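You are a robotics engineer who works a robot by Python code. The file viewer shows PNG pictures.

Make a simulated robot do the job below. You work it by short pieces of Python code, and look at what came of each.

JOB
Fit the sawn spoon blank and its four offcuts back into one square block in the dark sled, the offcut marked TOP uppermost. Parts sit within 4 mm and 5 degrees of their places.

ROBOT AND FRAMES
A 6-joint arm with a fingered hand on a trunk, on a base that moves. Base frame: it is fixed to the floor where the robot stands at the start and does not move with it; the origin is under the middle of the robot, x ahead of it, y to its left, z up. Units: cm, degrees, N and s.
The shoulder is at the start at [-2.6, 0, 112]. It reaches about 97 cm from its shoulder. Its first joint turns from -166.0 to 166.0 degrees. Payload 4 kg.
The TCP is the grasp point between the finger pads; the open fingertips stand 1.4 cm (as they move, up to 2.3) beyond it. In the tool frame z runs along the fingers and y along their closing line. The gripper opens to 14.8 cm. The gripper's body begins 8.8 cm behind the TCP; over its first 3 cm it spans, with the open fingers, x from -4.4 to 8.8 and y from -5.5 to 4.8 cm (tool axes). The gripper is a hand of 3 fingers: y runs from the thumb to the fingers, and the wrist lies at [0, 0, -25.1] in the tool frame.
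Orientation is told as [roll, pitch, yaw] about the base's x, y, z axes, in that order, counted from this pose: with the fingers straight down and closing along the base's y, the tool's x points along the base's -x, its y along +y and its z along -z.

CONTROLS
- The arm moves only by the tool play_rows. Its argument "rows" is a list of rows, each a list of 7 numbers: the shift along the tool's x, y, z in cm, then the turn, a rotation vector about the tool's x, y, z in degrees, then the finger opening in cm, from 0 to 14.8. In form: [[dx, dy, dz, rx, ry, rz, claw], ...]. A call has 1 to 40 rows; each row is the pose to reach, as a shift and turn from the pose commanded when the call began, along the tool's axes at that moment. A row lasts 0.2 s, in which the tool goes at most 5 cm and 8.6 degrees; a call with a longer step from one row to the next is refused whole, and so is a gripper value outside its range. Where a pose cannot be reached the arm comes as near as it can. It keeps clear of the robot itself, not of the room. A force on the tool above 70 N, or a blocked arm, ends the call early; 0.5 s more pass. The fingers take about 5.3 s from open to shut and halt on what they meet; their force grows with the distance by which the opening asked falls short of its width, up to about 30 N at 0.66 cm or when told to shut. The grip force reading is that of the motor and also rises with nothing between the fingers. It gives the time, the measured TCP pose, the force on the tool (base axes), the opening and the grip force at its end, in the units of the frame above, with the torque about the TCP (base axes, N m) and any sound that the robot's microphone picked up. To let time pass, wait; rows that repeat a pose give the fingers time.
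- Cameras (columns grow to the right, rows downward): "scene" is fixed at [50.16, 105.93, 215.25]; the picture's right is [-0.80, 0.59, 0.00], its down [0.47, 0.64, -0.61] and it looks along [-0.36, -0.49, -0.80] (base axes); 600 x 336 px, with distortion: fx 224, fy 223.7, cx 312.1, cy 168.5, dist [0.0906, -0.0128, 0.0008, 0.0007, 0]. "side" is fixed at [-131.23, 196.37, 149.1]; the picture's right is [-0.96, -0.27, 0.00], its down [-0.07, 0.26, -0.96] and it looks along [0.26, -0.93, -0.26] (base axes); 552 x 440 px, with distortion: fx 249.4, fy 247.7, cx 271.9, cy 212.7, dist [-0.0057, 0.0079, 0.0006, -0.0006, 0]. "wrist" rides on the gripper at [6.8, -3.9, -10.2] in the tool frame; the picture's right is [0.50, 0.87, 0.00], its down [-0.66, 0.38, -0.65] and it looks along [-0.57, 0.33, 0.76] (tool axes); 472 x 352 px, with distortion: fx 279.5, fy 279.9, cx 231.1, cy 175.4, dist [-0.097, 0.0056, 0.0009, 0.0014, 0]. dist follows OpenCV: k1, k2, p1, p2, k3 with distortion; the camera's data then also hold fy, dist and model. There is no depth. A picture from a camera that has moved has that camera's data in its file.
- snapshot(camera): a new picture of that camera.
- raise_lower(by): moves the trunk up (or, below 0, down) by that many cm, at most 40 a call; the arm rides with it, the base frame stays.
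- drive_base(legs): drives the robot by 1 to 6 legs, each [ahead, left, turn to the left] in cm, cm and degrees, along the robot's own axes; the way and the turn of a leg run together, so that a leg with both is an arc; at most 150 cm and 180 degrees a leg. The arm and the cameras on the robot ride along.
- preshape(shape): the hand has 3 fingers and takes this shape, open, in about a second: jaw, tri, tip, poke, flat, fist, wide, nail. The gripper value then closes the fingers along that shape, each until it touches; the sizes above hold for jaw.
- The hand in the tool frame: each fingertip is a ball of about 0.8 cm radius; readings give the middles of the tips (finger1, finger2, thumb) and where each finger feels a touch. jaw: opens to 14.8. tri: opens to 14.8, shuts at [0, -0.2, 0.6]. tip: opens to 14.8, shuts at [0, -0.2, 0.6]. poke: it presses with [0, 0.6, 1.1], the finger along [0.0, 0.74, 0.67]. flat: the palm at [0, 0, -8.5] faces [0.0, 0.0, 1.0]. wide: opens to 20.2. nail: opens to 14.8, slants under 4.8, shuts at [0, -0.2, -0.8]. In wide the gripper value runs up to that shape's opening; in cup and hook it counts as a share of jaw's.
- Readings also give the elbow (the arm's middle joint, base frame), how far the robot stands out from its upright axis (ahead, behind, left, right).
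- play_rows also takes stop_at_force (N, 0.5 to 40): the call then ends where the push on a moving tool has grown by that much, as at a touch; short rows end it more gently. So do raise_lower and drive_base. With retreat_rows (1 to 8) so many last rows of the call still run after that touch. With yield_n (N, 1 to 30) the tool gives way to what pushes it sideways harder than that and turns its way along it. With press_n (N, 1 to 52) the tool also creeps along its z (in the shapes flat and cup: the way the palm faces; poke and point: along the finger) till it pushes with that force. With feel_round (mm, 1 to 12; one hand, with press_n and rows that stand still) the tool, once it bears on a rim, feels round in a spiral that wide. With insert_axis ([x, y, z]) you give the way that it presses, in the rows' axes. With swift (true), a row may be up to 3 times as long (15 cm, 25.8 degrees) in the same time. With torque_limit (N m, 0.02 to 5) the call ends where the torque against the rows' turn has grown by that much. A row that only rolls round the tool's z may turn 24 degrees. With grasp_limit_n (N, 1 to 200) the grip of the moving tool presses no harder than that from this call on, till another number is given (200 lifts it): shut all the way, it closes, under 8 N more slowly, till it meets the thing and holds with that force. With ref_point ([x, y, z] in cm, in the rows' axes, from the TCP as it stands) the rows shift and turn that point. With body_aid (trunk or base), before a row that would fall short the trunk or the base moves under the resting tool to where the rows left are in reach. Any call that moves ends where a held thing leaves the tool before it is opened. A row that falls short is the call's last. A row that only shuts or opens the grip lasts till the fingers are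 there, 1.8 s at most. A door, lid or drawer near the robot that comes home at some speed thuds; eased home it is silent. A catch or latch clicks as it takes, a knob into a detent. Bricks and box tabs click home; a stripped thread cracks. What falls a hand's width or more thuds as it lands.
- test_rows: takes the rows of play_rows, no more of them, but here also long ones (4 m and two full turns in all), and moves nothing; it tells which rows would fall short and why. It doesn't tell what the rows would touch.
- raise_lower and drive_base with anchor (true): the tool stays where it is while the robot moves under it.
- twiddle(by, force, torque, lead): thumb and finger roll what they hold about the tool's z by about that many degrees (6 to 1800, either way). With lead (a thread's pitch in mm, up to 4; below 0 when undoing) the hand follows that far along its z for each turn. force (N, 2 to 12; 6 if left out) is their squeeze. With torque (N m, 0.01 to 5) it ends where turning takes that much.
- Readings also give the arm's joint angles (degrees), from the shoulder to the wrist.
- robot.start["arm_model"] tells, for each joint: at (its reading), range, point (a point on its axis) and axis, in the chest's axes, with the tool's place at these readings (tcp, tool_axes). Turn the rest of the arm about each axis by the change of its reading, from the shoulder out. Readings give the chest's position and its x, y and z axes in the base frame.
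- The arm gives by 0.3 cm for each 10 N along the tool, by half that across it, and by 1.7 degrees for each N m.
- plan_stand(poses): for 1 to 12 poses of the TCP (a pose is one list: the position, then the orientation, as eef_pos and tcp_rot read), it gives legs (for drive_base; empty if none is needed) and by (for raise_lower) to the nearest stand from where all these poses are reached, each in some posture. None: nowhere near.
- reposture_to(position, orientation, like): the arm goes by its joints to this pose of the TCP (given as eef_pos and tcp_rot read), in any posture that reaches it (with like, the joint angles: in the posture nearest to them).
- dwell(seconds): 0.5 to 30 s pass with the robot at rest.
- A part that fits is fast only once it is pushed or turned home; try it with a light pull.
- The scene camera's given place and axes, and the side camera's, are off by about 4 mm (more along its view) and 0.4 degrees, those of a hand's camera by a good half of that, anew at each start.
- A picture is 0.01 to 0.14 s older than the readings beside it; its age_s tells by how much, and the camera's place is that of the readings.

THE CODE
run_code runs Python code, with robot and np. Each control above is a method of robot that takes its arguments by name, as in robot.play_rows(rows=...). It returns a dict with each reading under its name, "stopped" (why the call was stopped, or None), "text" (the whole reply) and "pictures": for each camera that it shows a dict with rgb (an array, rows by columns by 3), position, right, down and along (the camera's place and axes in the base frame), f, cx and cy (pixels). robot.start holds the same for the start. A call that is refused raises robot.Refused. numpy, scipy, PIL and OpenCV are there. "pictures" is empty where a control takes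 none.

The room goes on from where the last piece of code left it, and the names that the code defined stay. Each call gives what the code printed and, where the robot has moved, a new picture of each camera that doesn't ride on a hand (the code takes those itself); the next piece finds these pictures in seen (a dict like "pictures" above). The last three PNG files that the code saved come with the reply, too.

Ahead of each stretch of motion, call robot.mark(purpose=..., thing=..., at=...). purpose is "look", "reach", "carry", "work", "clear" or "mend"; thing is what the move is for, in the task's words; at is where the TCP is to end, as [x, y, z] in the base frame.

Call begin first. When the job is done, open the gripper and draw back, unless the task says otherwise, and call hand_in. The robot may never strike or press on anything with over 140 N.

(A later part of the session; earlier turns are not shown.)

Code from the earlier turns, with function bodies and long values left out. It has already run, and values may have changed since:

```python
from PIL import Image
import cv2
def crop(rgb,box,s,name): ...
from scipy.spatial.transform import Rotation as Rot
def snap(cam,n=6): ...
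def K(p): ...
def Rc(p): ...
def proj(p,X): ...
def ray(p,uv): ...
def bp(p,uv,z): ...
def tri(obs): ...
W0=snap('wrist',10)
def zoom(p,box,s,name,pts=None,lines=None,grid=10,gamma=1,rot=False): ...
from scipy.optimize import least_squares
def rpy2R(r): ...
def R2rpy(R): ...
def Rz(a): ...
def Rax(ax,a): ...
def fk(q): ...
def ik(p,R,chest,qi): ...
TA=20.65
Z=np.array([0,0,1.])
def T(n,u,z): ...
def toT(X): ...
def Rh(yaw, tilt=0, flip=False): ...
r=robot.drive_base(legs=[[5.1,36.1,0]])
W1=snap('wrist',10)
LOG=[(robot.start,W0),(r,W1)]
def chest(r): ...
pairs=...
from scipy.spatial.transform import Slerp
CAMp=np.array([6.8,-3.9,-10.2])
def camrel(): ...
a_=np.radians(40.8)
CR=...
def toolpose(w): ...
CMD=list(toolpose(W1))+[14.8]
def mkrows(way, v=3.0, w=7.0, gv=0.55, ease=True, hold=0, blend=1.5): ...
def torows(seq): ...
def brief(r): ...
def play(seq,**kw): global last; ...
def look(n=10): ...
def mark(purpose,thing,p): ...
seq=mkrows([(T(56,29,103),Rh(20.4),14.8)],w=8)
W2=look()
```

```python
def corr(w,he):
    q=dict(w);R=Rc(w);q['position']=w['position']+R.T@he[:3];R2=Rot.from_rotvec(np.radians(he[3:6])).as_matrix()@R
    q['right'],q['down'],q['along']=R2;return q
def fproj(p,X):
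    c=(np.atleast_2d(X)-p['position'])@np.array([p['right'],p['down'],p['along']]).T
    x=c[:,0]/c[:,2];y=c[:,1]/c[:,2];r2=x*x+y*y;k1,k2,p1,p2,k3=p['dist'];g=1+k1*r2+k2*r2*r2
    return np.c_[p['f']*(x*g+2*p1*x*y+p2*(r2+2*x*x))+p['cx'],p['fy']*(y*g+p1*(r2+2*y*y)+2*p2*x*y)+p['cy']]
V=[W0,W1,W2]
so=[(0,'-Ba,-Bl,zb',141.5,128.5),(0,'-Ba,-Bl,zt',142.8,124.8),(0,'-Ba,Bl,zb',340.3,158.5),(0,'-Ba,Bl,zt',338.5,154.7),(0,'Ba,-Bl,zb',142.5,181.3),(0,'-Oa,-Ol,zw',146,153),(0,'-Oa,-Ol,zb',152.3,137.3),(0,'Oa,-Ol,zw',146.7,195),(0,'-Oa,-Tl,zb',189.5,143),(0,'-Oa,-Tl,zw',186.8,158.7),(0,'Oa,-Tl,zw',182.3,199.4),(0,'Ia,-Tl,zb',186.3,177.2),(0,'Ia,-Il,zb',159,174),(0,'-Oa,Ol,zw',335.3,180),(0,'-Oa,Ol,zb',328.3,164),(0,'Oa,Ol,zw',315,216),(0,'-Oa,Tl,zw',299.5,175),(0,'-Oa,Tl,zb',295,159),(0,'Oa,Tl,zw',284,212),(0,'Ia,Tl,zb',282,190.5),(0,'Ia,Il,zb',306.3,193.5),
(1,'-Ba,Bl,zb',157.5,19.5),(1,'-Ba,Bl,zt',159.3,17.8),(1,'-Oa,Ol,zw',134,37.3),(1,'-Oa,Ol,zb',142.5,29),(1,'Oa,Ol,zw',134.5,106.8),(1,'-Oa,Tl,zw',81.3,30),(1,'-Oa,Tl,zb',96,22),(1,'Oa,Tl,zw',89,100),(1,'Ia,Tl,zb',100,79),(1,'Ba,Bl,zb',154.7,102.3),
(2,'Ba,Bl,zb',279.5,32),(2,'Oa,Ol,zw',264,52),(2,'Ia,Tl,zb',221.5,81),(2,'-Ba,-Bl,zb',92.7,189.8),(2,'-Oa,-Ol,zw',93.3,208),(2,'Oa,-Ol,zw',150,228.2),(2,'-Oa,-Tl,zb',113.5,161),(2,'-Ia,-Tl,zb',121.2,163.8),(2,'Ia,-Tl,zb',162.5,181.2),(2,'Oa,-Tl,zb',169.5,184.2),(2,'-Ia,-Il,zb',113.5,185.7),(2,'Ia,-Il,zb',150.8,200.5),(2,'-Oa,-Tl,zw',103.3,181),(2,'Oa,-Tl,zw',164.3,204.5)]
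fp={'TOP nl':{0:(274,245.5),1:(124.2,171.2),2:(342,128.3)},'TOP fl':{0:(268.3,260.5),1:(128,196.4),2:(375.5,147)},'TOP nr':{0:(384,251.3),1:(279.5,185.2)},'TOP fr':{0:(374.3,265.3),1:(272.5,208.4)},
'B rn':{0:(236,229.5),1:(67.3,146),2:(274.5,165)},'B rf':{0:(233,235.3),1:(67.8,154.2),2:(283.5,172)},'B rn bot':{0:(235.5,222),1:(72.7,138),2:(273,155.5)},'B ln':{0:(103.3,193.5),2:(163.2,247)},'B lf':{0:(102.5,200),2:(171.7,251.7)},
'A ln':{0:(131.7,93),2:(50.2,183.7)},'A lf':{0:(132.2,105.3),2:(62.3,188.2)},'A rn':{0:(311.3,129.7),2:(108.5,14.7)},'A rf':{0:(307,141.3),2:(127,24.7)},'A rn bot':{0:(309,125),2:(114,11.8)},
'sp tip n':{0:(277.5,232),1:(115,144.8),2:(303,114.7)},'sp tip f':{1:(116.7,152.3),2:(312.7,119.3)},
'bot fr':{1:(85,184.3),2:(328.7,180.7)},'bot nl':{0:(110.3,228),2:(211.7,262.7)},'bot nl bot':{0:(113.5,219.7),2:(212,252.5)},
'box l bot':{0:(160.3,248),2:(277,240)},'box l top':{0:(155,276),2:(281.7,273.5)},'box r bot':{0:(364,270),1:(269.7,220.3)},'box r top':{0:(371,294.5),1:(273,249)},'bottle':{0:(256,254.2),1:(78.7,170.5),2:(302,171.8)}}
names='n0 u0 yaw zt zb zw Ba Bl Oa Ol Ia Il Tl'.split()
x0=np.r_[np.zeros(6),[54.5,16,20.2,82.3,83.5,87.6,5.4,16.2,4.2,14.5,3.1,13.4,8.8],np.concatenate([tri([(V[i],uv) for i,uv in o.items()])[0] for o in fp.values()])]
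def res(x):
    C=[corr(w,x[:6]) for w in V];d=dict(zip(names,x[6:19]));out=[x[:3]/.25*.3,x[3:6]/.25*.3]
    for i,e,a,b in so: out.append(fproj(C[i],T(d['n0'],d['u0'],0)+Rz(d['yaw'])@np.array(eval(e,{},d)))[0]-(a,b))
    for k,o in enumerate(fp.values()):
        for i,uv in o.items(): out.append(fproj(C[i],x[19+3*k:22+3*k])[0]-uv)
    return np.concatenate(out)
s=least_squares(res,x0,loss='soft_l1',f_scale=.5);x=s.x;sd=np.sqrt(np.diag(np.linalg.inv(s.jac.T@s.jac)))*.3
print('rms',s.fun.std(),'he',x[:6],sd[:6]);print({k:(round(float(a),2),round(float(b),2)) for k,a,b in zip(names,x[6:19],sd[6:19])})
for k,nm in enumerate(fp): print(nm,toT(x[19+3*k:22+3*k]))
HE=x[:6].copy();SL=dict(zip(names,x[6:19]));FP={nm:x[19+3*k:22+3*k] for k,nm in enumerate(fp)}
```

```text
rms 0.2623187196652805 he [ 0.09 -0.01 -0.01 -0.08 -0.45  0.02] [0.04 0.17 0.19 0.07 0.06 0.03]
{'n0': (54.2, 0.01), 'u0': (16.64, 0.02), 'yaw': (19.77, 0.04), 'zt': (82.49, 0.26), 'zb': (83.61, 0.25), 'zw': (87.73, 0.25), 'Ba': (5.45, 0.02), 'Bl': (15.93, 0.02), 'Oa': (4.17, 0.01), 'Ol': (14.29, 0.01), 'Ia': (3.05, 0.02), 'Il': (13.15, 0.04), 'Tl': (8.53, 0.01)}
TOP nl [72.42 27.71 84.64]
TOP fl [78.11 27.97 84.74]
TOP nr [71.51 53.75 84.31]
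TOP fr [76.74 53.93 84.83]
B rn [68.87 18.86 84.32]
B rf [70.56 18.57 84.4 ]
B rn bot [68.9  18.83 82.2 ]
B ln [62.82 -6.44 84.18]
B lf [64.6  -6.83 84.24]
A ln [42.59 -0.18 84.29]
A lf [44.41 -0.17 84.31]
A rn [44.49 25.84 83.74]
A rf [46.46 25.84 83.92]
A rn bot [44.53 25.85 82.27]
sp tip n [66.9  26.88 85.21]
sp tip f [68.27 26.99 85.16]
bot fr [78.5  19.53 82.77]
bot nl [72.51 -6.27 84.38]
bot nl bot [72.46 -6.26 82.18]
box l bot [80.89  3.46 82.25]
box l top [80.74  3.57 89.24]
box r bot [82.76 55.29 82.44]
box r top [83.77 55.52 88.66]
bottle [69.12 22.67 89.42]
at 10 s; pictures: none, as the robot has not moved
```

```python
NK=27;SK=np.linspace(0,1,NK)
sx=[0,2,4,6,8,10,12,14,16,18,20,22,24,26]
M=dict(he=HE.copy(),L=np.array([26.0]),W=np.array([5.7]),H=np.array([5.0]),kf=np.array([.1]),zt=np.array([82.25]),
 h=np.interp(SK*26,sx,[2.1,1.5,1.05,.9,1.0,1.6,2.1,2.15,1.9,1.55,1.2,.9,.75,.7]),
 th=np.full(NK,1.85),b=np.interp(SK*26,sx,[.7,1.85,2.3,2.4,2.1,1.3,.8,.7,.8,.95,1.1,1.25,1.35,1.35]))
def curves(M,name):
    L,W,H,kf=M['L'][0],M['W'][0],M['H'][0],M['kf'][0];y=(SK-.5)*L;o=np.ones(NK);lo=M['h'];hi=lo+M['th'];b=M['b']
    a0,a1,z0,z1={'bot':(-W/2*o,W/2*o,0*o,lo),'top':(-W/2*o,W/2*o,hi,H*o),'sp':(-b,b,lo,hi),'A':(-W/2*o,-b-kf,lo,hi),'B':(b+kf,W/2*o,lo,hi)}[name]
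    return np.array([np.c_[a0,y,z0],np.c_[a1,y,z0],np.c_[a1,y,z1],np.c_[a0,y,z1]])
def kabsch(A,B):
    A=np.array(A);B=np.array(B);R=Rot.align_vectors(B-B.mean(0),A-A.mean(0))[0].as_matrix();return B.mean(0)-R@A.mean(0),R
def p6(p,R): return np.r_[p,np.degrees(Rot.from_matrix(R).as_rotvec())]
def u6(x): return x[:3],Rot.from_rotvec(np.radians(x[3:])).as_matrix()
def place(name,R,loc,wld): return p6(np.mean(wld,0)-R@np.mean(loc,0),R)
c=curves(M,'top');M['top']=p6(*kabsch([c[3,0],c[2,0],c[3,-1],c[2,-1]],[FP[k] for k in('TOP nl','TOP fl','TOP nr','TOP fr')]))
c=curves(M,'A');M['A']=p6(*kabsch([c[2,0],c[1,0],c[2,-1],c[1,-1],c[3,-1]],[FP[k] for k in('A ln','A lf','A rn','A rf','A rn bot')]))
c=curves(M,'B');M['B']=p6(*kabsch([c[1,0],c[2,0],c[0,0],c[1,-1],c[2,-1]],[FP[k] for k in('B rn','B rf','B rn bot','B ln','B lf')]))
c=curves(M,'bot');M['bot']=place('bot',Rz(20.0),[c[3,0],c[2,-1]],[FP['bot nl'],FP['bot fr']])
e=bp(corr(W1,HE),[(287.3,147),(284.3,159.5)],84.2)
c=curves(M,'sp');M['sp']=p6(*kabsch([c[3,0],c[2,0],c[3,-1],c[2,-1]],[FP['sp tip n'],FP['sp tip f'],e[0],e[1]]))
M['sled']=np.array([SL[k] for k in ('n0','u0','yaw')]);M['sd']=np.array([SL['zb']-82.35,SL['zw']-82.35]+[SL[k] for k in 'Ba Bl Oa Ol Ia Il Tl'.split()])
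def boxc(a0,a1,l0,l1,z0,z1): return np.array([[[a,l0,z],[a,l1,z]] for a,z in((a0,z0),(a1,z0),(a1,z1),(a0,z1))],float)
def sledgeo(M):
    zb,zw,Ba,Bl,Oa,Ol,Ia,Il,Tl=M['sd'];ch=.3
    B=[boxc(-Ba,Ba,-Bl,Bl,0,zb)];E=[]
    for z in(0,zb): E+=[[(-Ba,-Bl,z),(-Ba,Bl,z)],[(Ba,-Bl,z),(Ba,Bl,z)],[(-Ba,-Bl,z),(Ba,-Bl,z)],[(-Ba,Bl,z),(Ba,Bl,z)]]
    for s in(-1,1):
        B+=[boxc(-Oa,Oa,s*Il,s*Ol,zb,zw-.4),boxc(-Oa,Oa,s*(Il+ch),s*Ol,zb,zw)]
        E+=[[(-Oa,s*Ol,z),(Oa,s*Ol,z)] for z in(zb,zw)]+[[(-Ia,s*Il,zb),(Ia,s*Il,zb)]]
        for t in(-1,1):
            B+=[boxc(t*Ia,t*Oa,s*Tl,s*Il,zb,zw-.4),boxc(t*(Ia+ch),t*Oa,s*Tl,s*Il,zb,zw)]
            E+=[[(t*Oa,s*Tl,z),(t*Oa,s*Ol,z)] for z in(zb,zw)]+[[(t*Ia,s*Tl,zb),(t*Ia,s*Il,zb)],[(t*Ia,s*Tl,zb),(t*Oa,s*Tl,zb)],[(t*Oa,s*Tl,zb),(t*Oa,s*Tl,zw)],[(t*Oa,s*Ol,zb),(t*Oa,s*Ol,zw)],[(t*Ia,s*Tl,zb),(t*Ia,s*Tl,zw-.5)]]
    R=Rz(M['sled'][2]);o=T(M['sled'][0],M['sled'][1],M['zt'][0])
    return [b@R.T+o for b in B],np.array(E,float)@R.T+o
def wcurves(M,key,w=None):
    p,R=u6(M[key]);c=curves(M,key.split('_')[0])@R.T+p
    if key.endswith('_h'): tp,tR=toolpose(w);c=c@tR.T+tp
    return c
def cedges(c): return np.concatenate([np.stack([c[:,:-1],c[:,1:]],2).reshape(-1,2,3)]+[np.stack([c[:,k],np.roll(c[:,k],1,0)],1) for k in(0,-1)])
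def ctris(c):
    d=np.roll(c,-1,0);t=[np.stack([c[:,:-1],c[:,1:],d[:,1:]],2).reshape(-1,3,3),np.stack([c[:,:-1],d[:,1:],d[:,:-1]],2).reshape(-1,3,3)]
    for k in(0,-1): t.append(np.array([c[[0,1,2],k],c[[0,2,3],k]]))
    return np.concatenate(t)
def edges(M,key,w): return sledgeo(M)[1] if key=='sled' else cedges(wcurves(M,key,w))
def tris(M,key,w): return np.concatenate([ctris(b) for b in sledgeo(M)[0]]) if key=='sled' else ctris(wcurves(M,key,w))
def visible(o,X,TR):
    D=X-o;Ln=np.linalg.norm(D,axis=1);D=D/Ln[:,None];e1=TR[:,1]-TR[:,0];e2=TR[:,2]-TR[:,0];s=o-TR[:,0]
    n=np.cross(e1,e2);det=-D@n.T;det[np.abs(det)<1e-9]=1e-9
    t=(s*n).sum(1)/det;u=(D@np.cross(e2,s).T)/det;v=(D@np.cross(s,e1).T)/det
    return ~((u>=0)&(v>=0)&(u+v<=1)&(t>0)&(t<Ln[:,None]-.08)).any(1)
def fmask(w):
    im=cv2.GaussianBlur(w['rgb'],(0,0),1).astype(float);m=((im[...,2]>im[...,0]*.93)&(im[...,2]>im[...,1]*.9)).astype(np.uint8)
    m=cv2.morphologyEx(m,cv2.MORPH_OPEN,np.ones((3,3)));m=cv2.morphologyEx(m,cv2.MORPH_CLOSE,np.ones((21,21)));return cv2.dilate(m,np.ones((9,9)))>0
BOT=ctris(boxc(67.3,71,20.8,24.5,82,89.6)@Rz(TA).T)
from scipy.ndimage import map_coordinates
from scipy.spatial import cKDTree
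def samples(M,w,keys,step=2.):
    C=corr(w,M['he']);TR=np.concatenate([tris(M,k,w) for k in keys]+[BOT]);out=[]
    if 'mask' not in w: w['mask']=fmask(w)
    for k in keys:
        E=edges(M,k,w);dist=np.maximum(np.linalg.norm(E-C['position'],axis=2).mean(1),8);n=np.maximum(1,np.round(np.linalg.norm(E[:,1]-E[:,0],axis=1)/dist*280/step)).astype(int)
        ei=np.repeat(np.arange(len(E)),n);f=np.concatenate([(np.arange(m)+.5)/m for m in n]);X=E[ei,0]+f[:,None]*(E[ei,1]-E[ei,0])
        d=X-C['position'];ok=d@C['along']>.62*np.linalg.norm(d,axis=1)
        uv=fproj(C,X);t=fproj(C,X+.01*(E[ei,1]-E[ei,0]))-uv;t/=np.linalg.norm(t,axis=1)[:,None]+1e-12
        ok&=(uv[:,0]>3)&(uv[:,0]<468)&(uv[:,1]>3)&(uv[:,1]<348)
        if ok.any(): ok[ok]=visible(C['position'],X[ok],TR)&~w['mask'][uv[ok,1].astype(int),uv[ok,0].astype(int)]
        out.append(dict(k=k,ei=ei[ok],f=f[ok],uv=uv[ok],n=np.c_[-t[ok,1],t[ok,0]]))
    return out
def match(M,w,keys,rng=2.5,thr=7,sep=2.5):
    S=samples(M,w,keys);U=np.concatenate([s['uv'] for s in S]);N=np.concatenate([s['n'] for s in S]);tr=cKDTree(U);im=w['rgb'].astype(float)
    ts=np.arange(-rng-.5,rng+.51,.125)
    for s in S:
        if not len(s['uv']): s['m']=s['uv'];continue
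        lim=np.full((len(s['uv']),2),(-9.,9.))
        for i,nb in enumerate(tr.query_ball_point(s['uv'],2*rng+2)):
            d=U[nb]-s['uv'][i];dn=d@s['n'][i];dt=d@[s['n'][i,1],-s['n'][i,0]];dn=dn[(np.abs(dt)<1.3)&(np.abs(dn)>.5)]
            if (dn>0).any(): lim[i,1]=dn[dn>0].min()
            if (dn<0).any(): lim[i,0]=dn[dn<0].max()
        P=s['uv'][:,None]+ts[None,:,None]*s['n'][:,None]
        I=np.stack([map_coordinates(im[...,c],[P[...,1],P[...,0]],order=3,mode='nearest') for c in range(3)],-1)
        G=np.linalg.norm(I[:,8:]-I[:,:-8],axis=-1);tt=ts[4:-4]
        pk=np.zeros_like(G,bool);pk[:,1:-1]=(G[:,1:-1]>=G[:,2:])&(G[:,1:-1]>=G[:,:-2])
        G2=G*pk*((tt>lim[:,:1]/2)&(tt<lim[:,1:]/2));j=G2.argmax(1);ok=(G2.max(1)>thr)&(np.abs(lim).min(1)>sep)
        s['m']=s['uv']+tt[j][:,None]*s['n']
        for kk in('ei','f','uv','n','m'): s[kk]=s[kk][ok]
    return S
def fit(views,free,iters=3,rng=2.5,extra=None,verbose=True,sep=2.5):
    for it in range(iters):
        MS=[(w,match(M,w,keys,rng,sep=sep)) for w,keys in views];x0=np.concatenate([M[k] for k in free]);idx=np.cumsum([0]+[len(M[k]) for k in free])
        def unp(x):
            m=dict(M)
            for k,a,b in zip(free,idx[:-1],idx[1:]): m[k]=x[a:b]
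            return m
        def res(x):
            m=unp(x);out=[]
            for w,S in MS:
                C=corr(w,m['he'])
                for s in S:
                    if not len(s['ei']): continue
                    E=edges(m,s['k'],w);X=E[s['ei'],0]+s['f'][:,None]*(E[s['ei'],1]-E[s['ei'],0]);r=((fproj(C,X)-s['m'])*s['n']).sum(1)
                    out.append(np.sign(r)*np.sqrt(.25*np.log1p(r*r/.25)))
            out+=[(x-x0)*.3,m['he']*2]
            for k,wt in(('h',3),('b',2),('th',10)):
                if k in free: out.append(np.diff(m[k],2)*wt)
            if extra: out.append(extra(m))
            return np.concatenate(out)
        s=least_squares(res,x0,max_nfev=6,diff_step=None);M.update(unp(s.x))
    if verbose: print('n',len(s.fun),'rms',round(s.fun.std(),3))
    return s
def show(w,keys,name,box=(0,0,472,352),s=3,gamma=1):
    S=samples(M,w,keys,step=2.);x0,y0,x1,y1=box
    im=cv2.resize(w['rgb'][y0:y1,x0:x1],None,fx=s,fy=s,interpolation=cv2.INTER_CUBIC);im=np.ascontiguousarray((255*(im/255.)**gamma).astype(np.uint8))
    for q,col in zip(S,[(0,255,255),(255,0,255),(0,0,255),(0,255,0),(255,0,0),(255,255,255)]):
        for u in q['uv']: cv2.circle(im,(int((u[0]-x0+.5)*s),int((u[1]-y0+.5)*s)),1,col,-1)
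    Image.fromarray(im).save(name)
ALL=['sled','bot','top','sp','A','B']
def rest(m):
    o=[]
    for k in('bot','top','sp','A','B'):
        c=wcurves(m,k)[...,2]-m['zt'][0]
        if k=='bot': o+=[c[0,0],c[1,0],c[0,-1],c[1,-1]]
        elif k=='A': o+=[c[0,0],c[3,0],c[0,-1],c[3,-1]]
        elif k in('top','sp'): o+=[c[0,:12].min(),c[1,:12].min(),c[0,15:].min(),c[1,15:].min()]
        else: o+=[c.min()]
    return np.array(o)*20
import time;t0=time.time()
VIEWS=[(w,ALL) for w in V]
fit(VIEWS,['bot','top','sp','A','B','zt'],2,rng=3,extra=rest)
FREE=['he','L','W','H','kf','zt','h','th','b','bot','top','sp','A','B','sled','sd']
fit(VIEWS,FREE,3,rng=2.5,extra=rest);print(time.time()-t0)
for k in FREE: print(k,M[k])
show(W0,ALL,'a.png',(90,75,400,280),5);show(W1,ALL,'b.png',(40,0,300,230),5);show(W2,ALL,'c.png')
```

```text
n 3670 rms 0.426
n 3870 rms 0.254
11.786638975143433
he [ 0.08 -0.05 -0.06  0.09 -0.43  0.02]
L [25.93]
W [5.77]
H [5.42]
kf [0.14]
zt [82.44]
h [2.32 1.9  1.54 1.31 1.08 1.02 1.02 1.01 1.01 1.14 1.45 1.76 2.06 2.23 2.25 2.29 2.17 2.04 1.9  1.71 1.49 1.3  1.17 1.04 0.99 1.   0.98]
th [1.82 1.97 2.08 2.13 2.11 2.05 1.97 1.92 1.92 1.93 1.93 1.91 1.88 1.85 1.84 1.84 1.83 1.82 1.82 1.85 1.88 1.91 1.93 1.93 1.93 1.93 1.92]
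b [0.63 1.21 1.74 1.92 2.12 2.21 2.21 2.12 1.96 1.67 1.22 0.96 0.79 0.72 0.71 0.74 0.76 0.8  0.89 0.91 0.99 1.06 1.08 1.13 1.17 1.18 1.14]
bot [67.99 32.84 82.45 -0.   -0.02 20.84]
top [55.38 64.47 79.52  0.12 -0.22 23.39]
sp [47.85 60.67 81.43  0.26 -0.42 26.46]
A [ 39.54  28.58  85.28  14.84 -89.14  14.89]
B [  57.56   28.79   81.71 -122.8   -10.48 -121.67]
sled [54.2  16.63 19.7 ]
sd [ 1.23  5.47  5.47 15.99  4.17 14.26  3.02 13.14  8.52]
at 10 s; pictures: a.png, b.png, c.png
```

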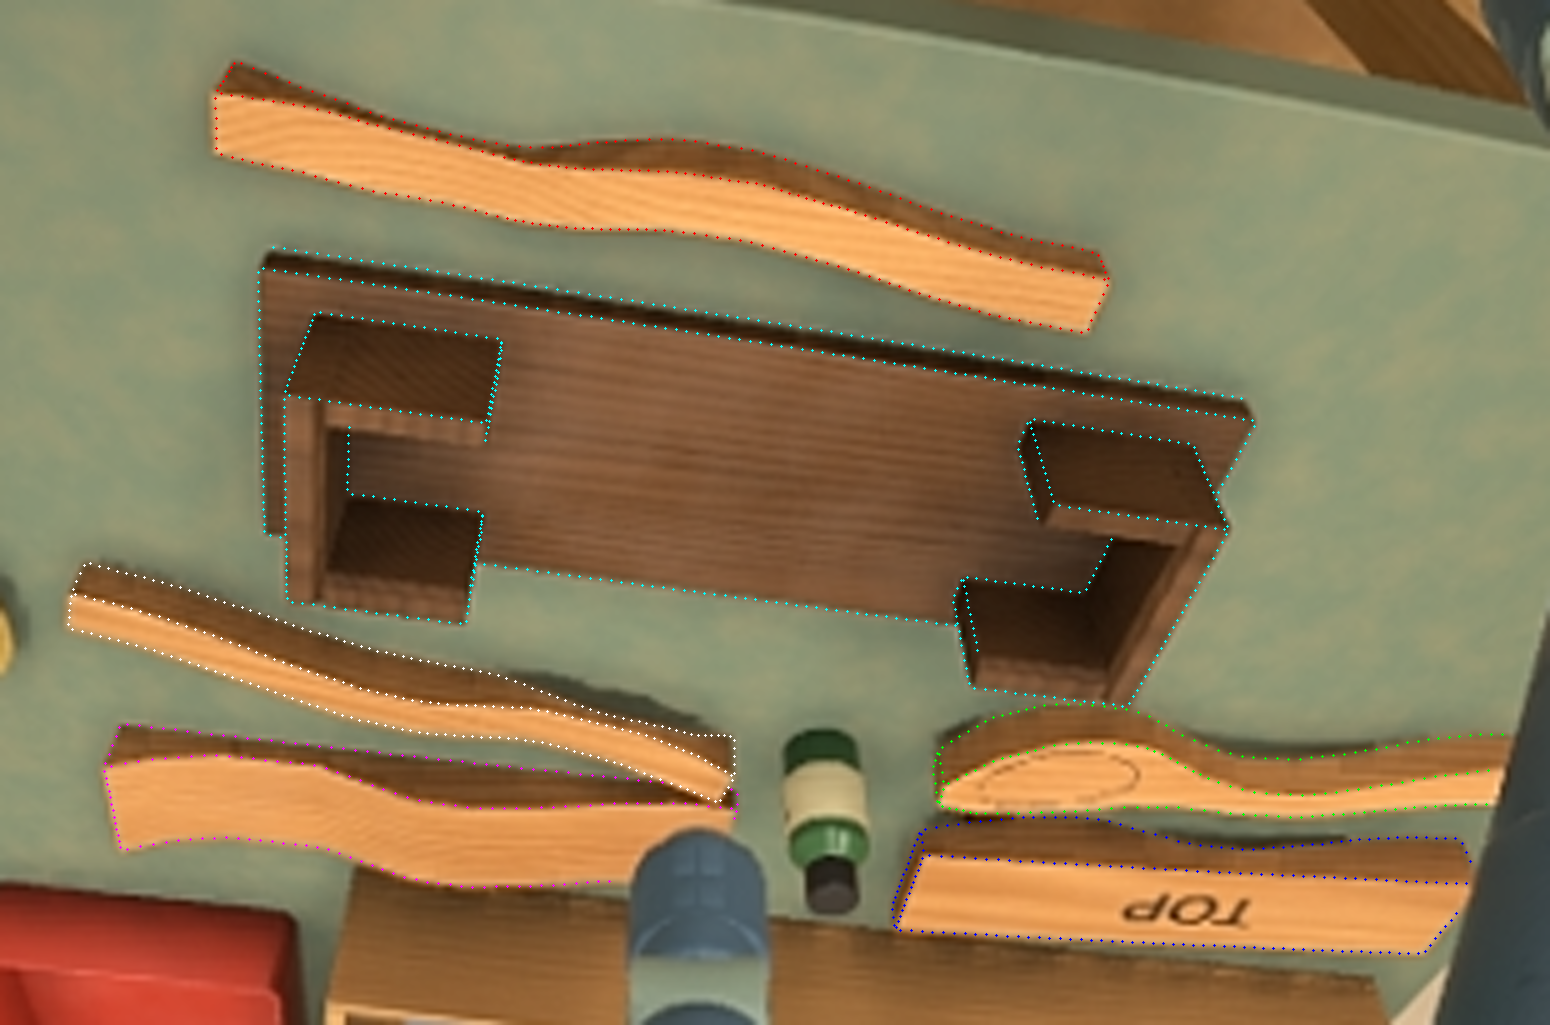

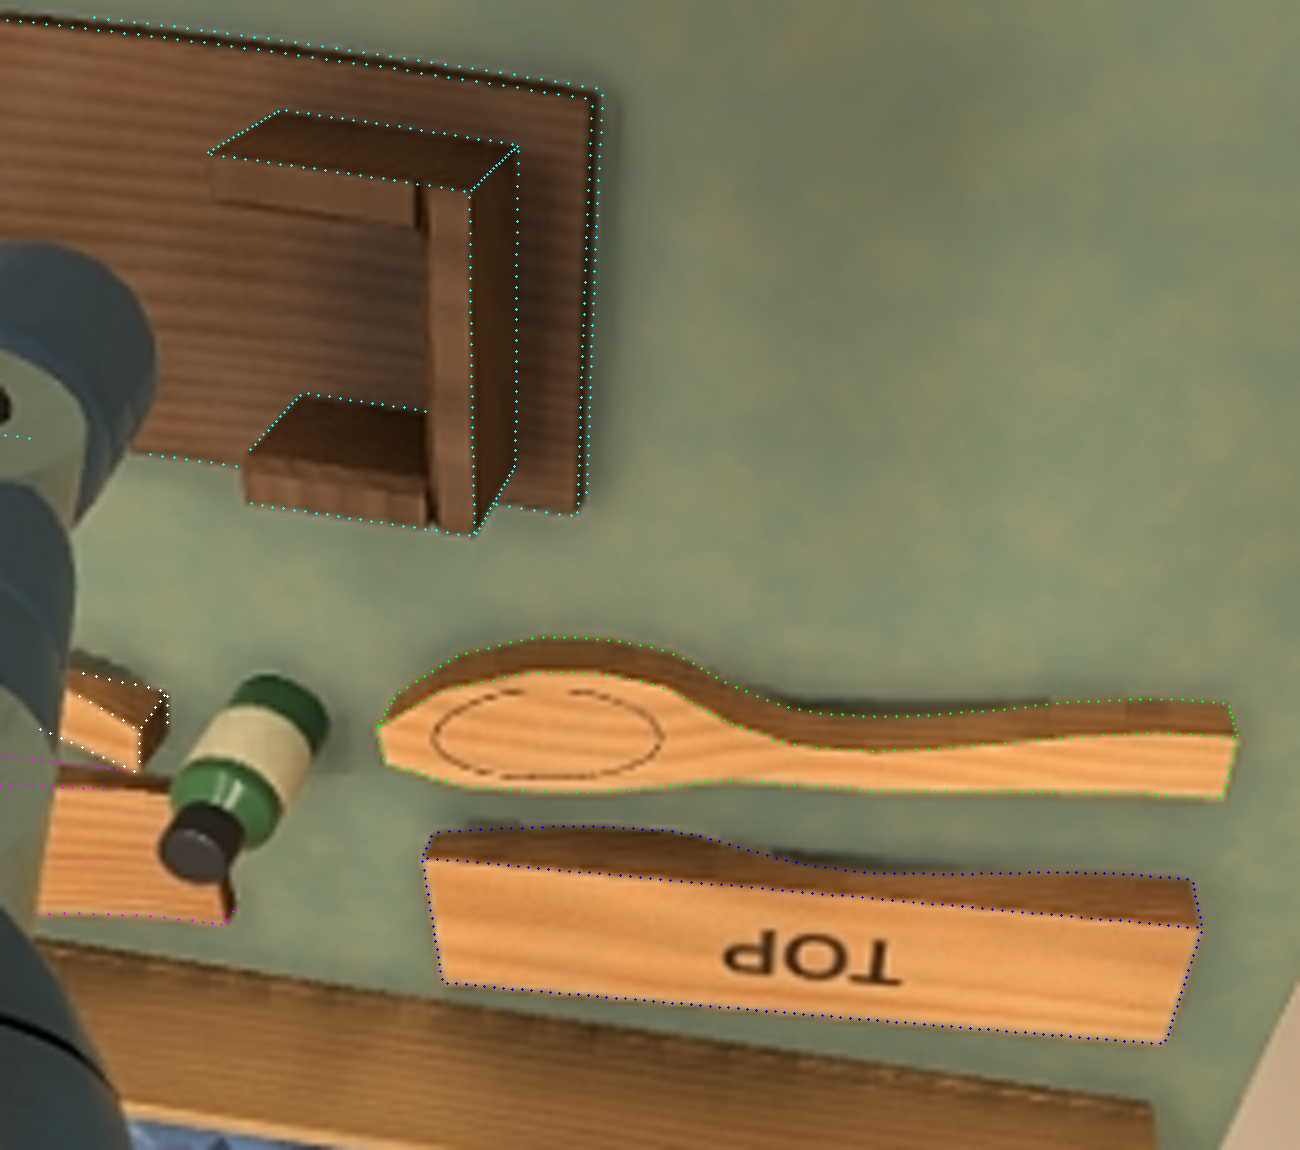

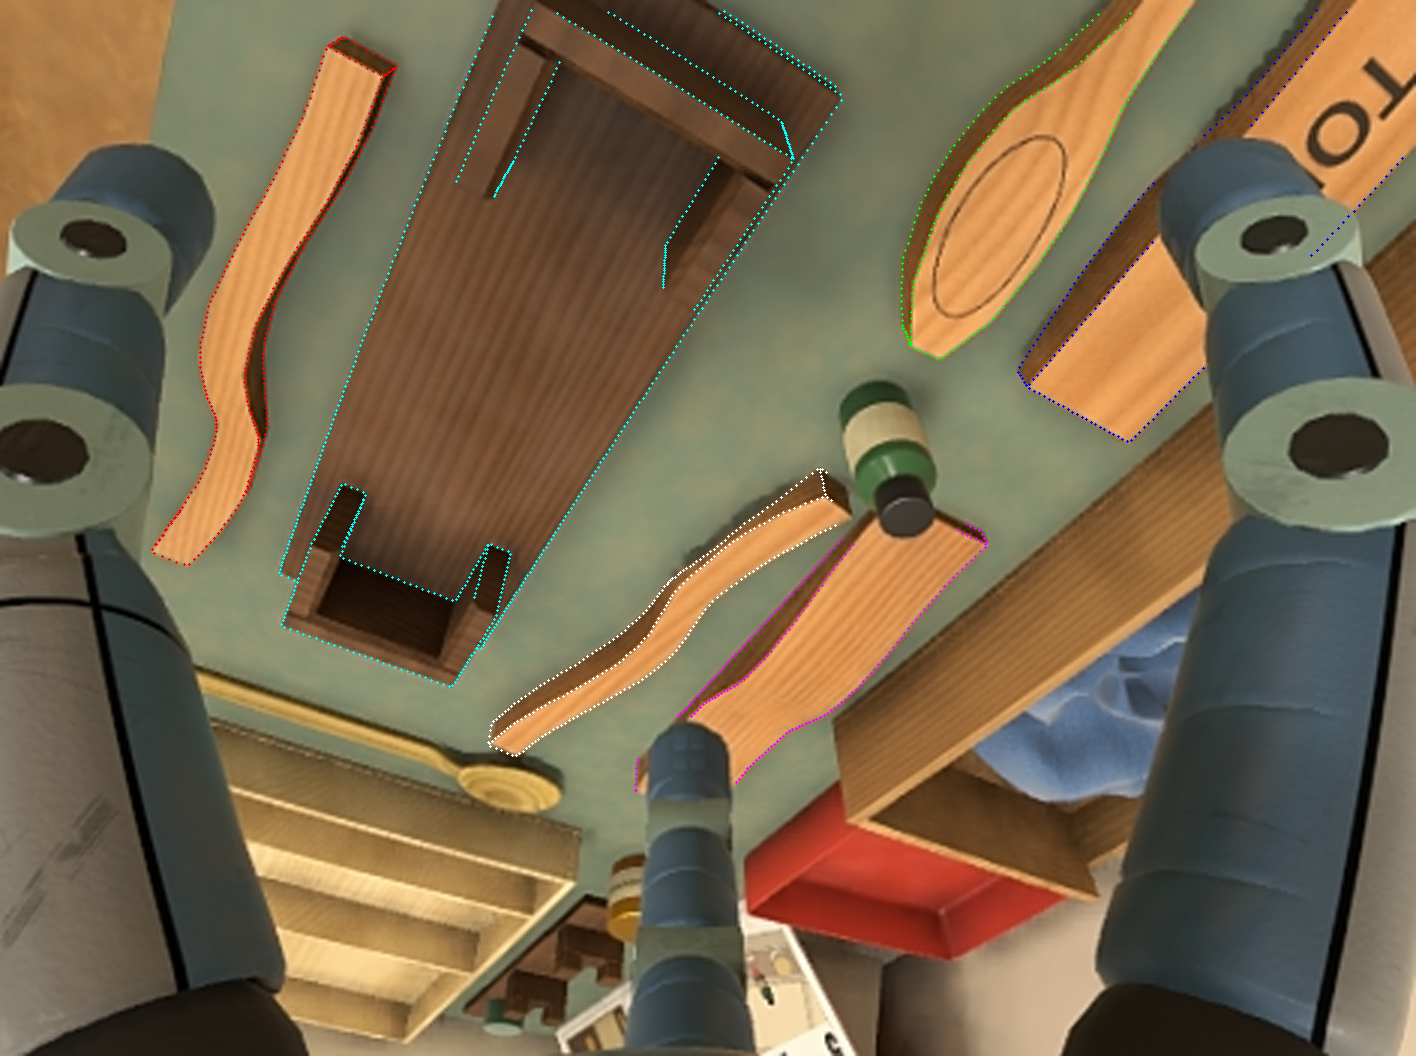

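```python
def yawof(key):
    p,R=u6(M[key]);d=R[:,1];return np.degrees(np.arctan2(-d[0],d[1]))
def loc(key,x): p,R=u6(M[key]);return p+R@np.array(x,float)
g=loc('bot',[1.23,1.25,0]);g[2]=92.5
seq=mkrows([(g,Rh(yawof('bot')),9.8)],v=3.2)
print(len(seq),robot.test_rows(rows=torows(seq))['text'])
play(seq);W3=look();V.append(W3);VIEWS.append((W3,ALL));show(W3,ALL,'c.png')
```

```text
12 every row is in reach
fingertips at the last pose, as now bent (base frame): [[70.0, 42.4, 91.8], [75.1, 29.1, 91.8], [61.0, 31.4, 91.8]]
t 13.2 T[76.32  8.01 92.41] rot [-0.2, 0.1, -69.2] F [-0.5, 0.8, -0.3] M [-0.01, -0.02, 0.01] w 9.61 gf 0.0
 tips [[4.9, 2.78, 0.67], [-4.89, 2.82, 0.6], [0.03, -5.64, 0.59]] q [-0.7, 50.1, 0.0, 56.9, 0.0, 65.3, -19.9] stopped None 
  ["joints allow a turn about the tool's z of: [190.0, -150.0]", 'stops so far: 1']
cam-based tcp [76.35  8.   92.39] minus cmd [-0.08 -0.   -0.11] rot err [0.12 0.19 0.04]
at 13 s; pictures: scene, side, c.png
```

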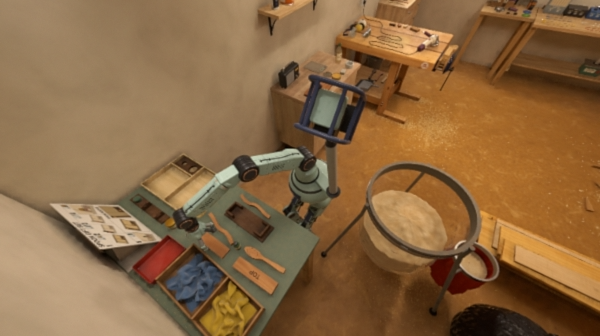

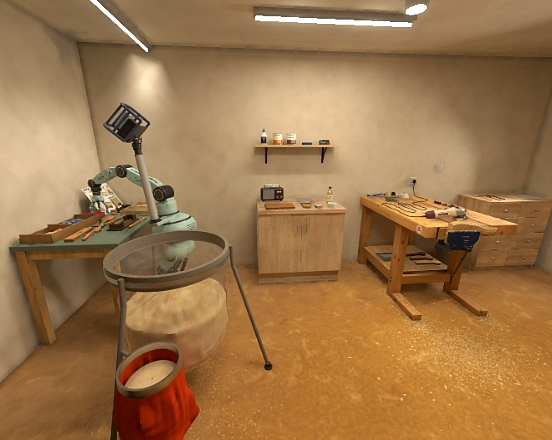

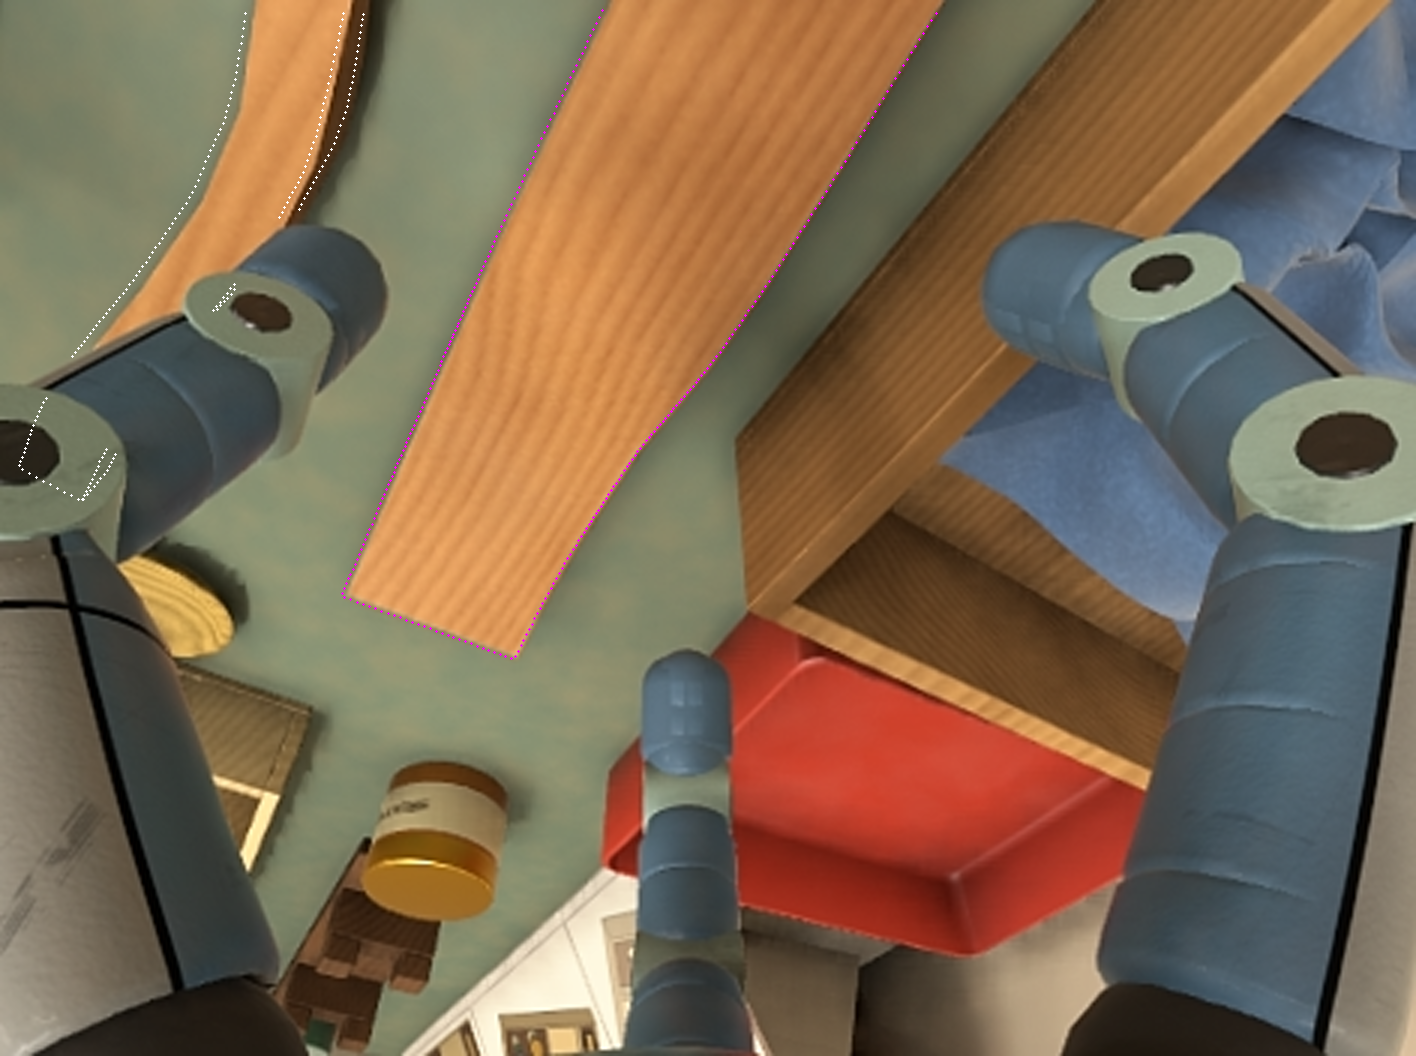

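```python
def knuck(w,uv,az=30,off=.95):
    C=corr(w,M['he']);tp,tR=toolpose(w);o=tR.T@(C['position']-tp);d=ray(C,uv)@tR
    rad=np.array([np.cos(np.radians(az)),np.sin(np.radians(az)),0]);nn=np.cross(Z,rad);nn*=np.sign(nn@o)
    X=o+d*((off-o@nn)/(d@nn))[:,None];return np.c_[X@rad,X[:,2]]
print(knuck(W2,[(446,148.5),(424.5,78),(408,150),(398,82)]));print(knuck(W3,[(449,149),(387,91),(410,152),(363,98),(400,325)]))
print(knuck(W2,[(13,150),(30.5,79)],-90),knuck(W3,[(86.5,104)],-90))
C=[corr(w,M['he']) for w in V]
print('box top corner',toT(tri([(C[0],(155,276)),(C[2],(281.7,273.5)),(C[3],(249,203.5))])[0]),toT(tri([(C[0],(160.3,248)),(C[2],(277,240)),(C[3],(245,146.5))])[0]))
print(toT(bp(C[3],[(245,146.5),(300,81),(365,0)],82.44)));print(toT(bp(C[1],[(50,187.5),(150,202.5),(269.7,220.3)],82.44)))
print(toT(bp(C[3],[(249,203.5),(375,73),(444,0)],89.3)))
zoom(W3,(230,0,472,220),5,'a.png');zoom(snap('side'),(75,170,145,235),14,'b.png')
```

```text
[[ 6.81 -4.93]
 [ 7.93 -1.79]
 [ 6.06 -4.5 ]
 [ 7.24 -1.38]]
[[ 6.85 -4.99]
 [ 6.76 -1.6 ]
 [ 6.07 -4.59]
 [ 6.   -1.4 ]
 [ 4.16 -8.46]]
[[ 6.64 -4.89]
 [ 7.86 -1.8 ]] [[ 5.95 -1.81]]
box top corner [80.64  3.59 89.49] [80.75  3.48 82.51]
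[[80.73  3.44 82.44]
 [81.09 10.58 82.44]
 [81.23 17.22 82.44]]
[[81.09 12.08 82.44]
 [81.78 31.26 82.44]
 [83.01 55.32 82.44]]
[[80.71  3.44 89.3 ]
 [81.1  14.36 89.3 ]
 [81.25 18.54 89.3 ]]
at 13 s; pictures: a.png, b.png
```

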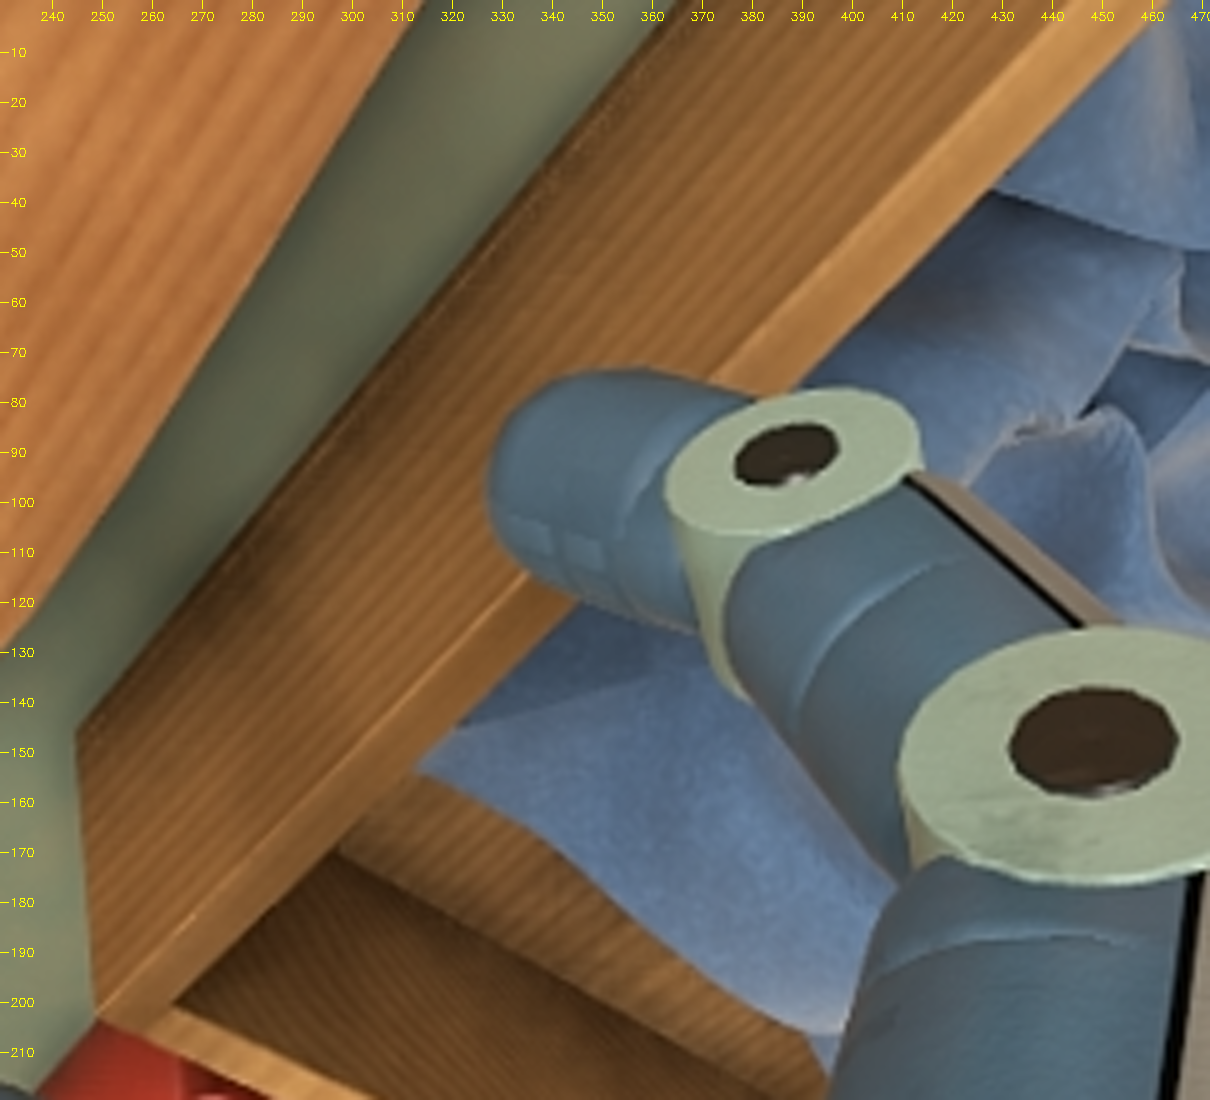

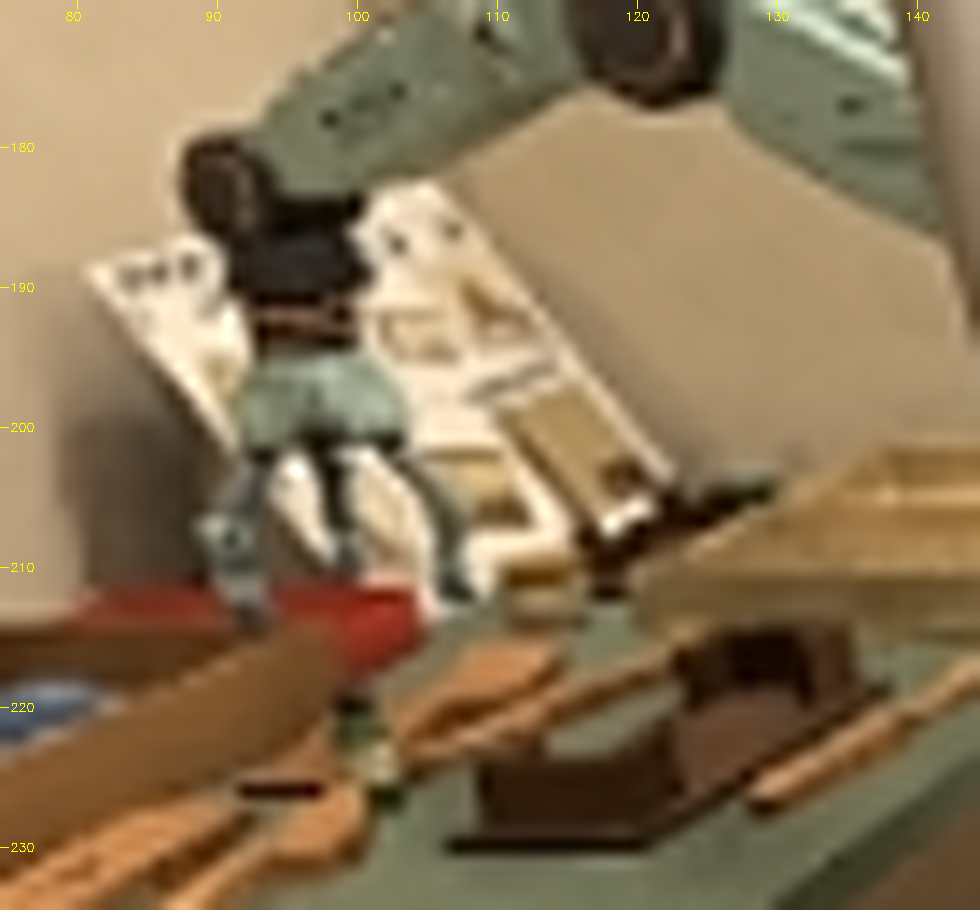

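```python
def fingerpts(r):
    out=[]
    for tip in np.array(r['fingertips'],float):
        rr=np.hypot(*tip[:2]);e=np.r_[tip[:2]/rr,0]
        pip=np.interp(rr,[.8,2.3,4,5.6,8.2],[4.9,5.8,6.5,6.8,6.8]);dip=np.interp(rr,[.8,2.3,5.6,8.2],[2.8,4.1,6.7,7.9])
        out.append(np.array([e*3.4-9.5*Z,e*pip-4.7*Z,e*dip-1.5*Z,tip]))
    return out
def fmask(w):
    m=np.zeros((352,472),np.uint8);r=w.get('r',robot.start);C=corr(w,M['he']);tp,tR=toolpose(w)
    yy,xx=np.mgrid[:352,:472];D=ray(C,np.c_[xx.ravel(),yy.ravel()]);hit=np.zeros(len(D),bool)
    for F in fingerpts(r):
        for a,b,ra,rb in zip(F[:-1],F[1:],(1.5,1.5,1.3),(1.5,1.3,.95)):
            for f in np.linspace(0,1,7):
                c=tp+tR@(a+f*(b-a))-C['position'];t=D@c;hit|=(t>0)&(c@c-t*t<(ra+f*(rb-ra))**2)
    return hit.reshape(352,472)
for w in V: w.pop('mask',None)
fit(VIEWS,FREE,3,rng=3,extra=rest)
def report(keys):
    for k in keys:
        p,R=u6(M[k]);print(k,toT(p),'yaw',round(yawof(k),2),'rest',np.degrees(Rot.from_matrix(Rz(-yawof(k))@R).as_rotvec()))
for k in FREE[:9]+FREE[-2:]: print(k,M[k])
report(ALL[1:]);show(W3,ALL,'c.png')
```

```text
n 4070 rms 0.266
he [ 0.08 -0.07 -0.04  0.06 -0.46  0.04]
L [25.97]
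W [5.73]
H [5.45]
kf [0.08]
zt [82.32]
h [2.26 1.88 1.54 1.31 1.08 1.02 1.01 1.01 1.   1.14 1.45 1.76 2.07 2.26 2.28 2.33 2.19 2.04 1.91 1.72 1.51 1.32 1.2  1.07 1.02 1.02 1.01]
th [1.87 1.98 2.07 2.12 2.11 2.05 1.97 1.93 1.92 1.92 1.91 1.88 1.85 1.83 1.82 1.83 1.83 1.83 1.83 1.86 1.89 1.91 1.92 1.92 1.93 1.93 1.93]
b [0.63 1.22 1.75 1.93 2.13 2.22 2.22 2.13 1.97 1.68 1.25 0.97 0.8  0.72 0.73 0.75 0.77 0.83 0.9  0.93 1.01 1.06 1.09 1.13 1.17 1.18 1.15]
sled [54.21 16.65 19.72]
sd [ 1.27  5.53  5.47 15.99  4.18 14.26  3.02 13.17  8.51]
bot [75.27  6.74 82.32] yaw 21.0 rest [ 0.01 -0.19 -0.  ]
top [74.62 40.82 79.38] yaw 23.37 rest [-0.05 -0.57  0.  ]
sp [66.19 39.9  81.29] yaw 26.5 rest [ 0.05 -0.25 -0.  ]
A [47.08 12.78 85.15] yaw 18.87 rest [ -0.03 -89.93   0.03]
B [64.16  6.56 81.5 ] yaw -169.95 rest [ -0.31 -90.06   0.31]
at 13 s; pictures: c.png
```

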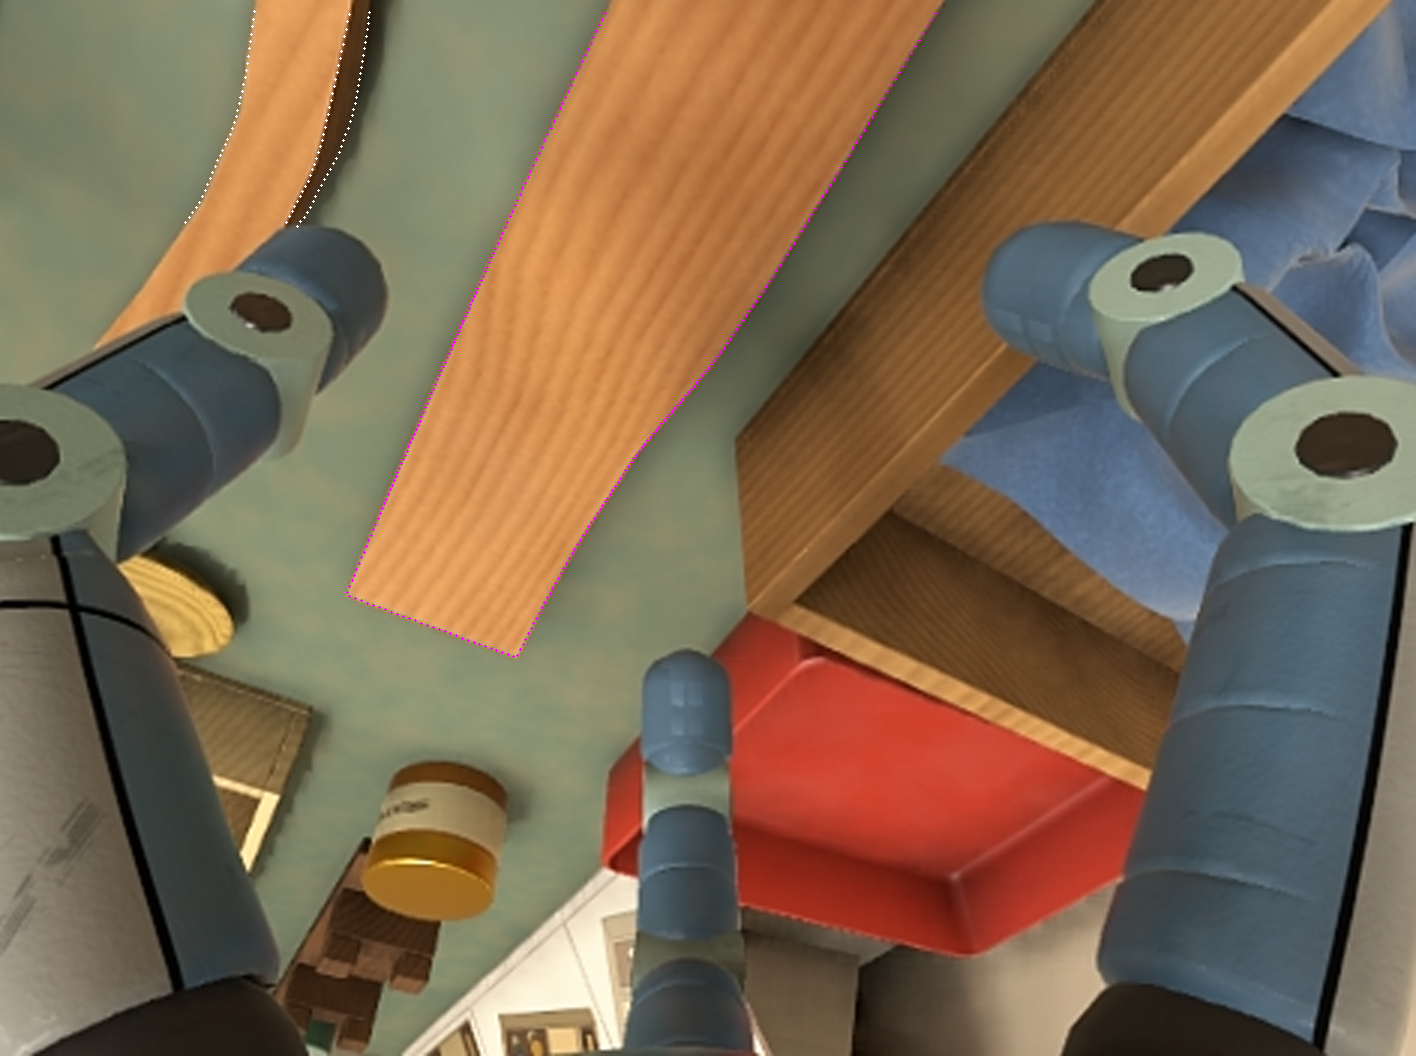

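```python
def tipcircles(w,rad=.8):
    C=corr(w,M['he']);tp,tR=toolpose(w);L=[]
    for t in w['r']['fingertips']:
        c=tp+tR@np.array(t);d=c-C['position'];d/=np.linalg.norm(d);a=np.cross(d,[1,0,0]);a/=np.linalg.norm(a);b=np.cross(d,a)
        th=np.linspace(0,2*np.pi,40);L.append(fproj(C,c+rad*(np.outer(np.cos(th),a)+np.outer(np.sin(th),b))))
    return L
ims=[]
for w in (W2,W3):
    row=[]
    for l in tipcircles(w):
        c=l.mean(0).astype(int);c[0]=np.clip(c[0],36,436);zoom(w,(c[0]-35,c[1]-35,c[0]+35,c[1]+35),6,'t.png',lines=[l]);row.append(np.array(Image.open('t.png')))
    ims.append(np.hstack(row))
import os;os.remove('t.png');Image.fromarray(np.vstack(ims)).save('a.png')
```

```text
at 13 s; pictures: a.png
```

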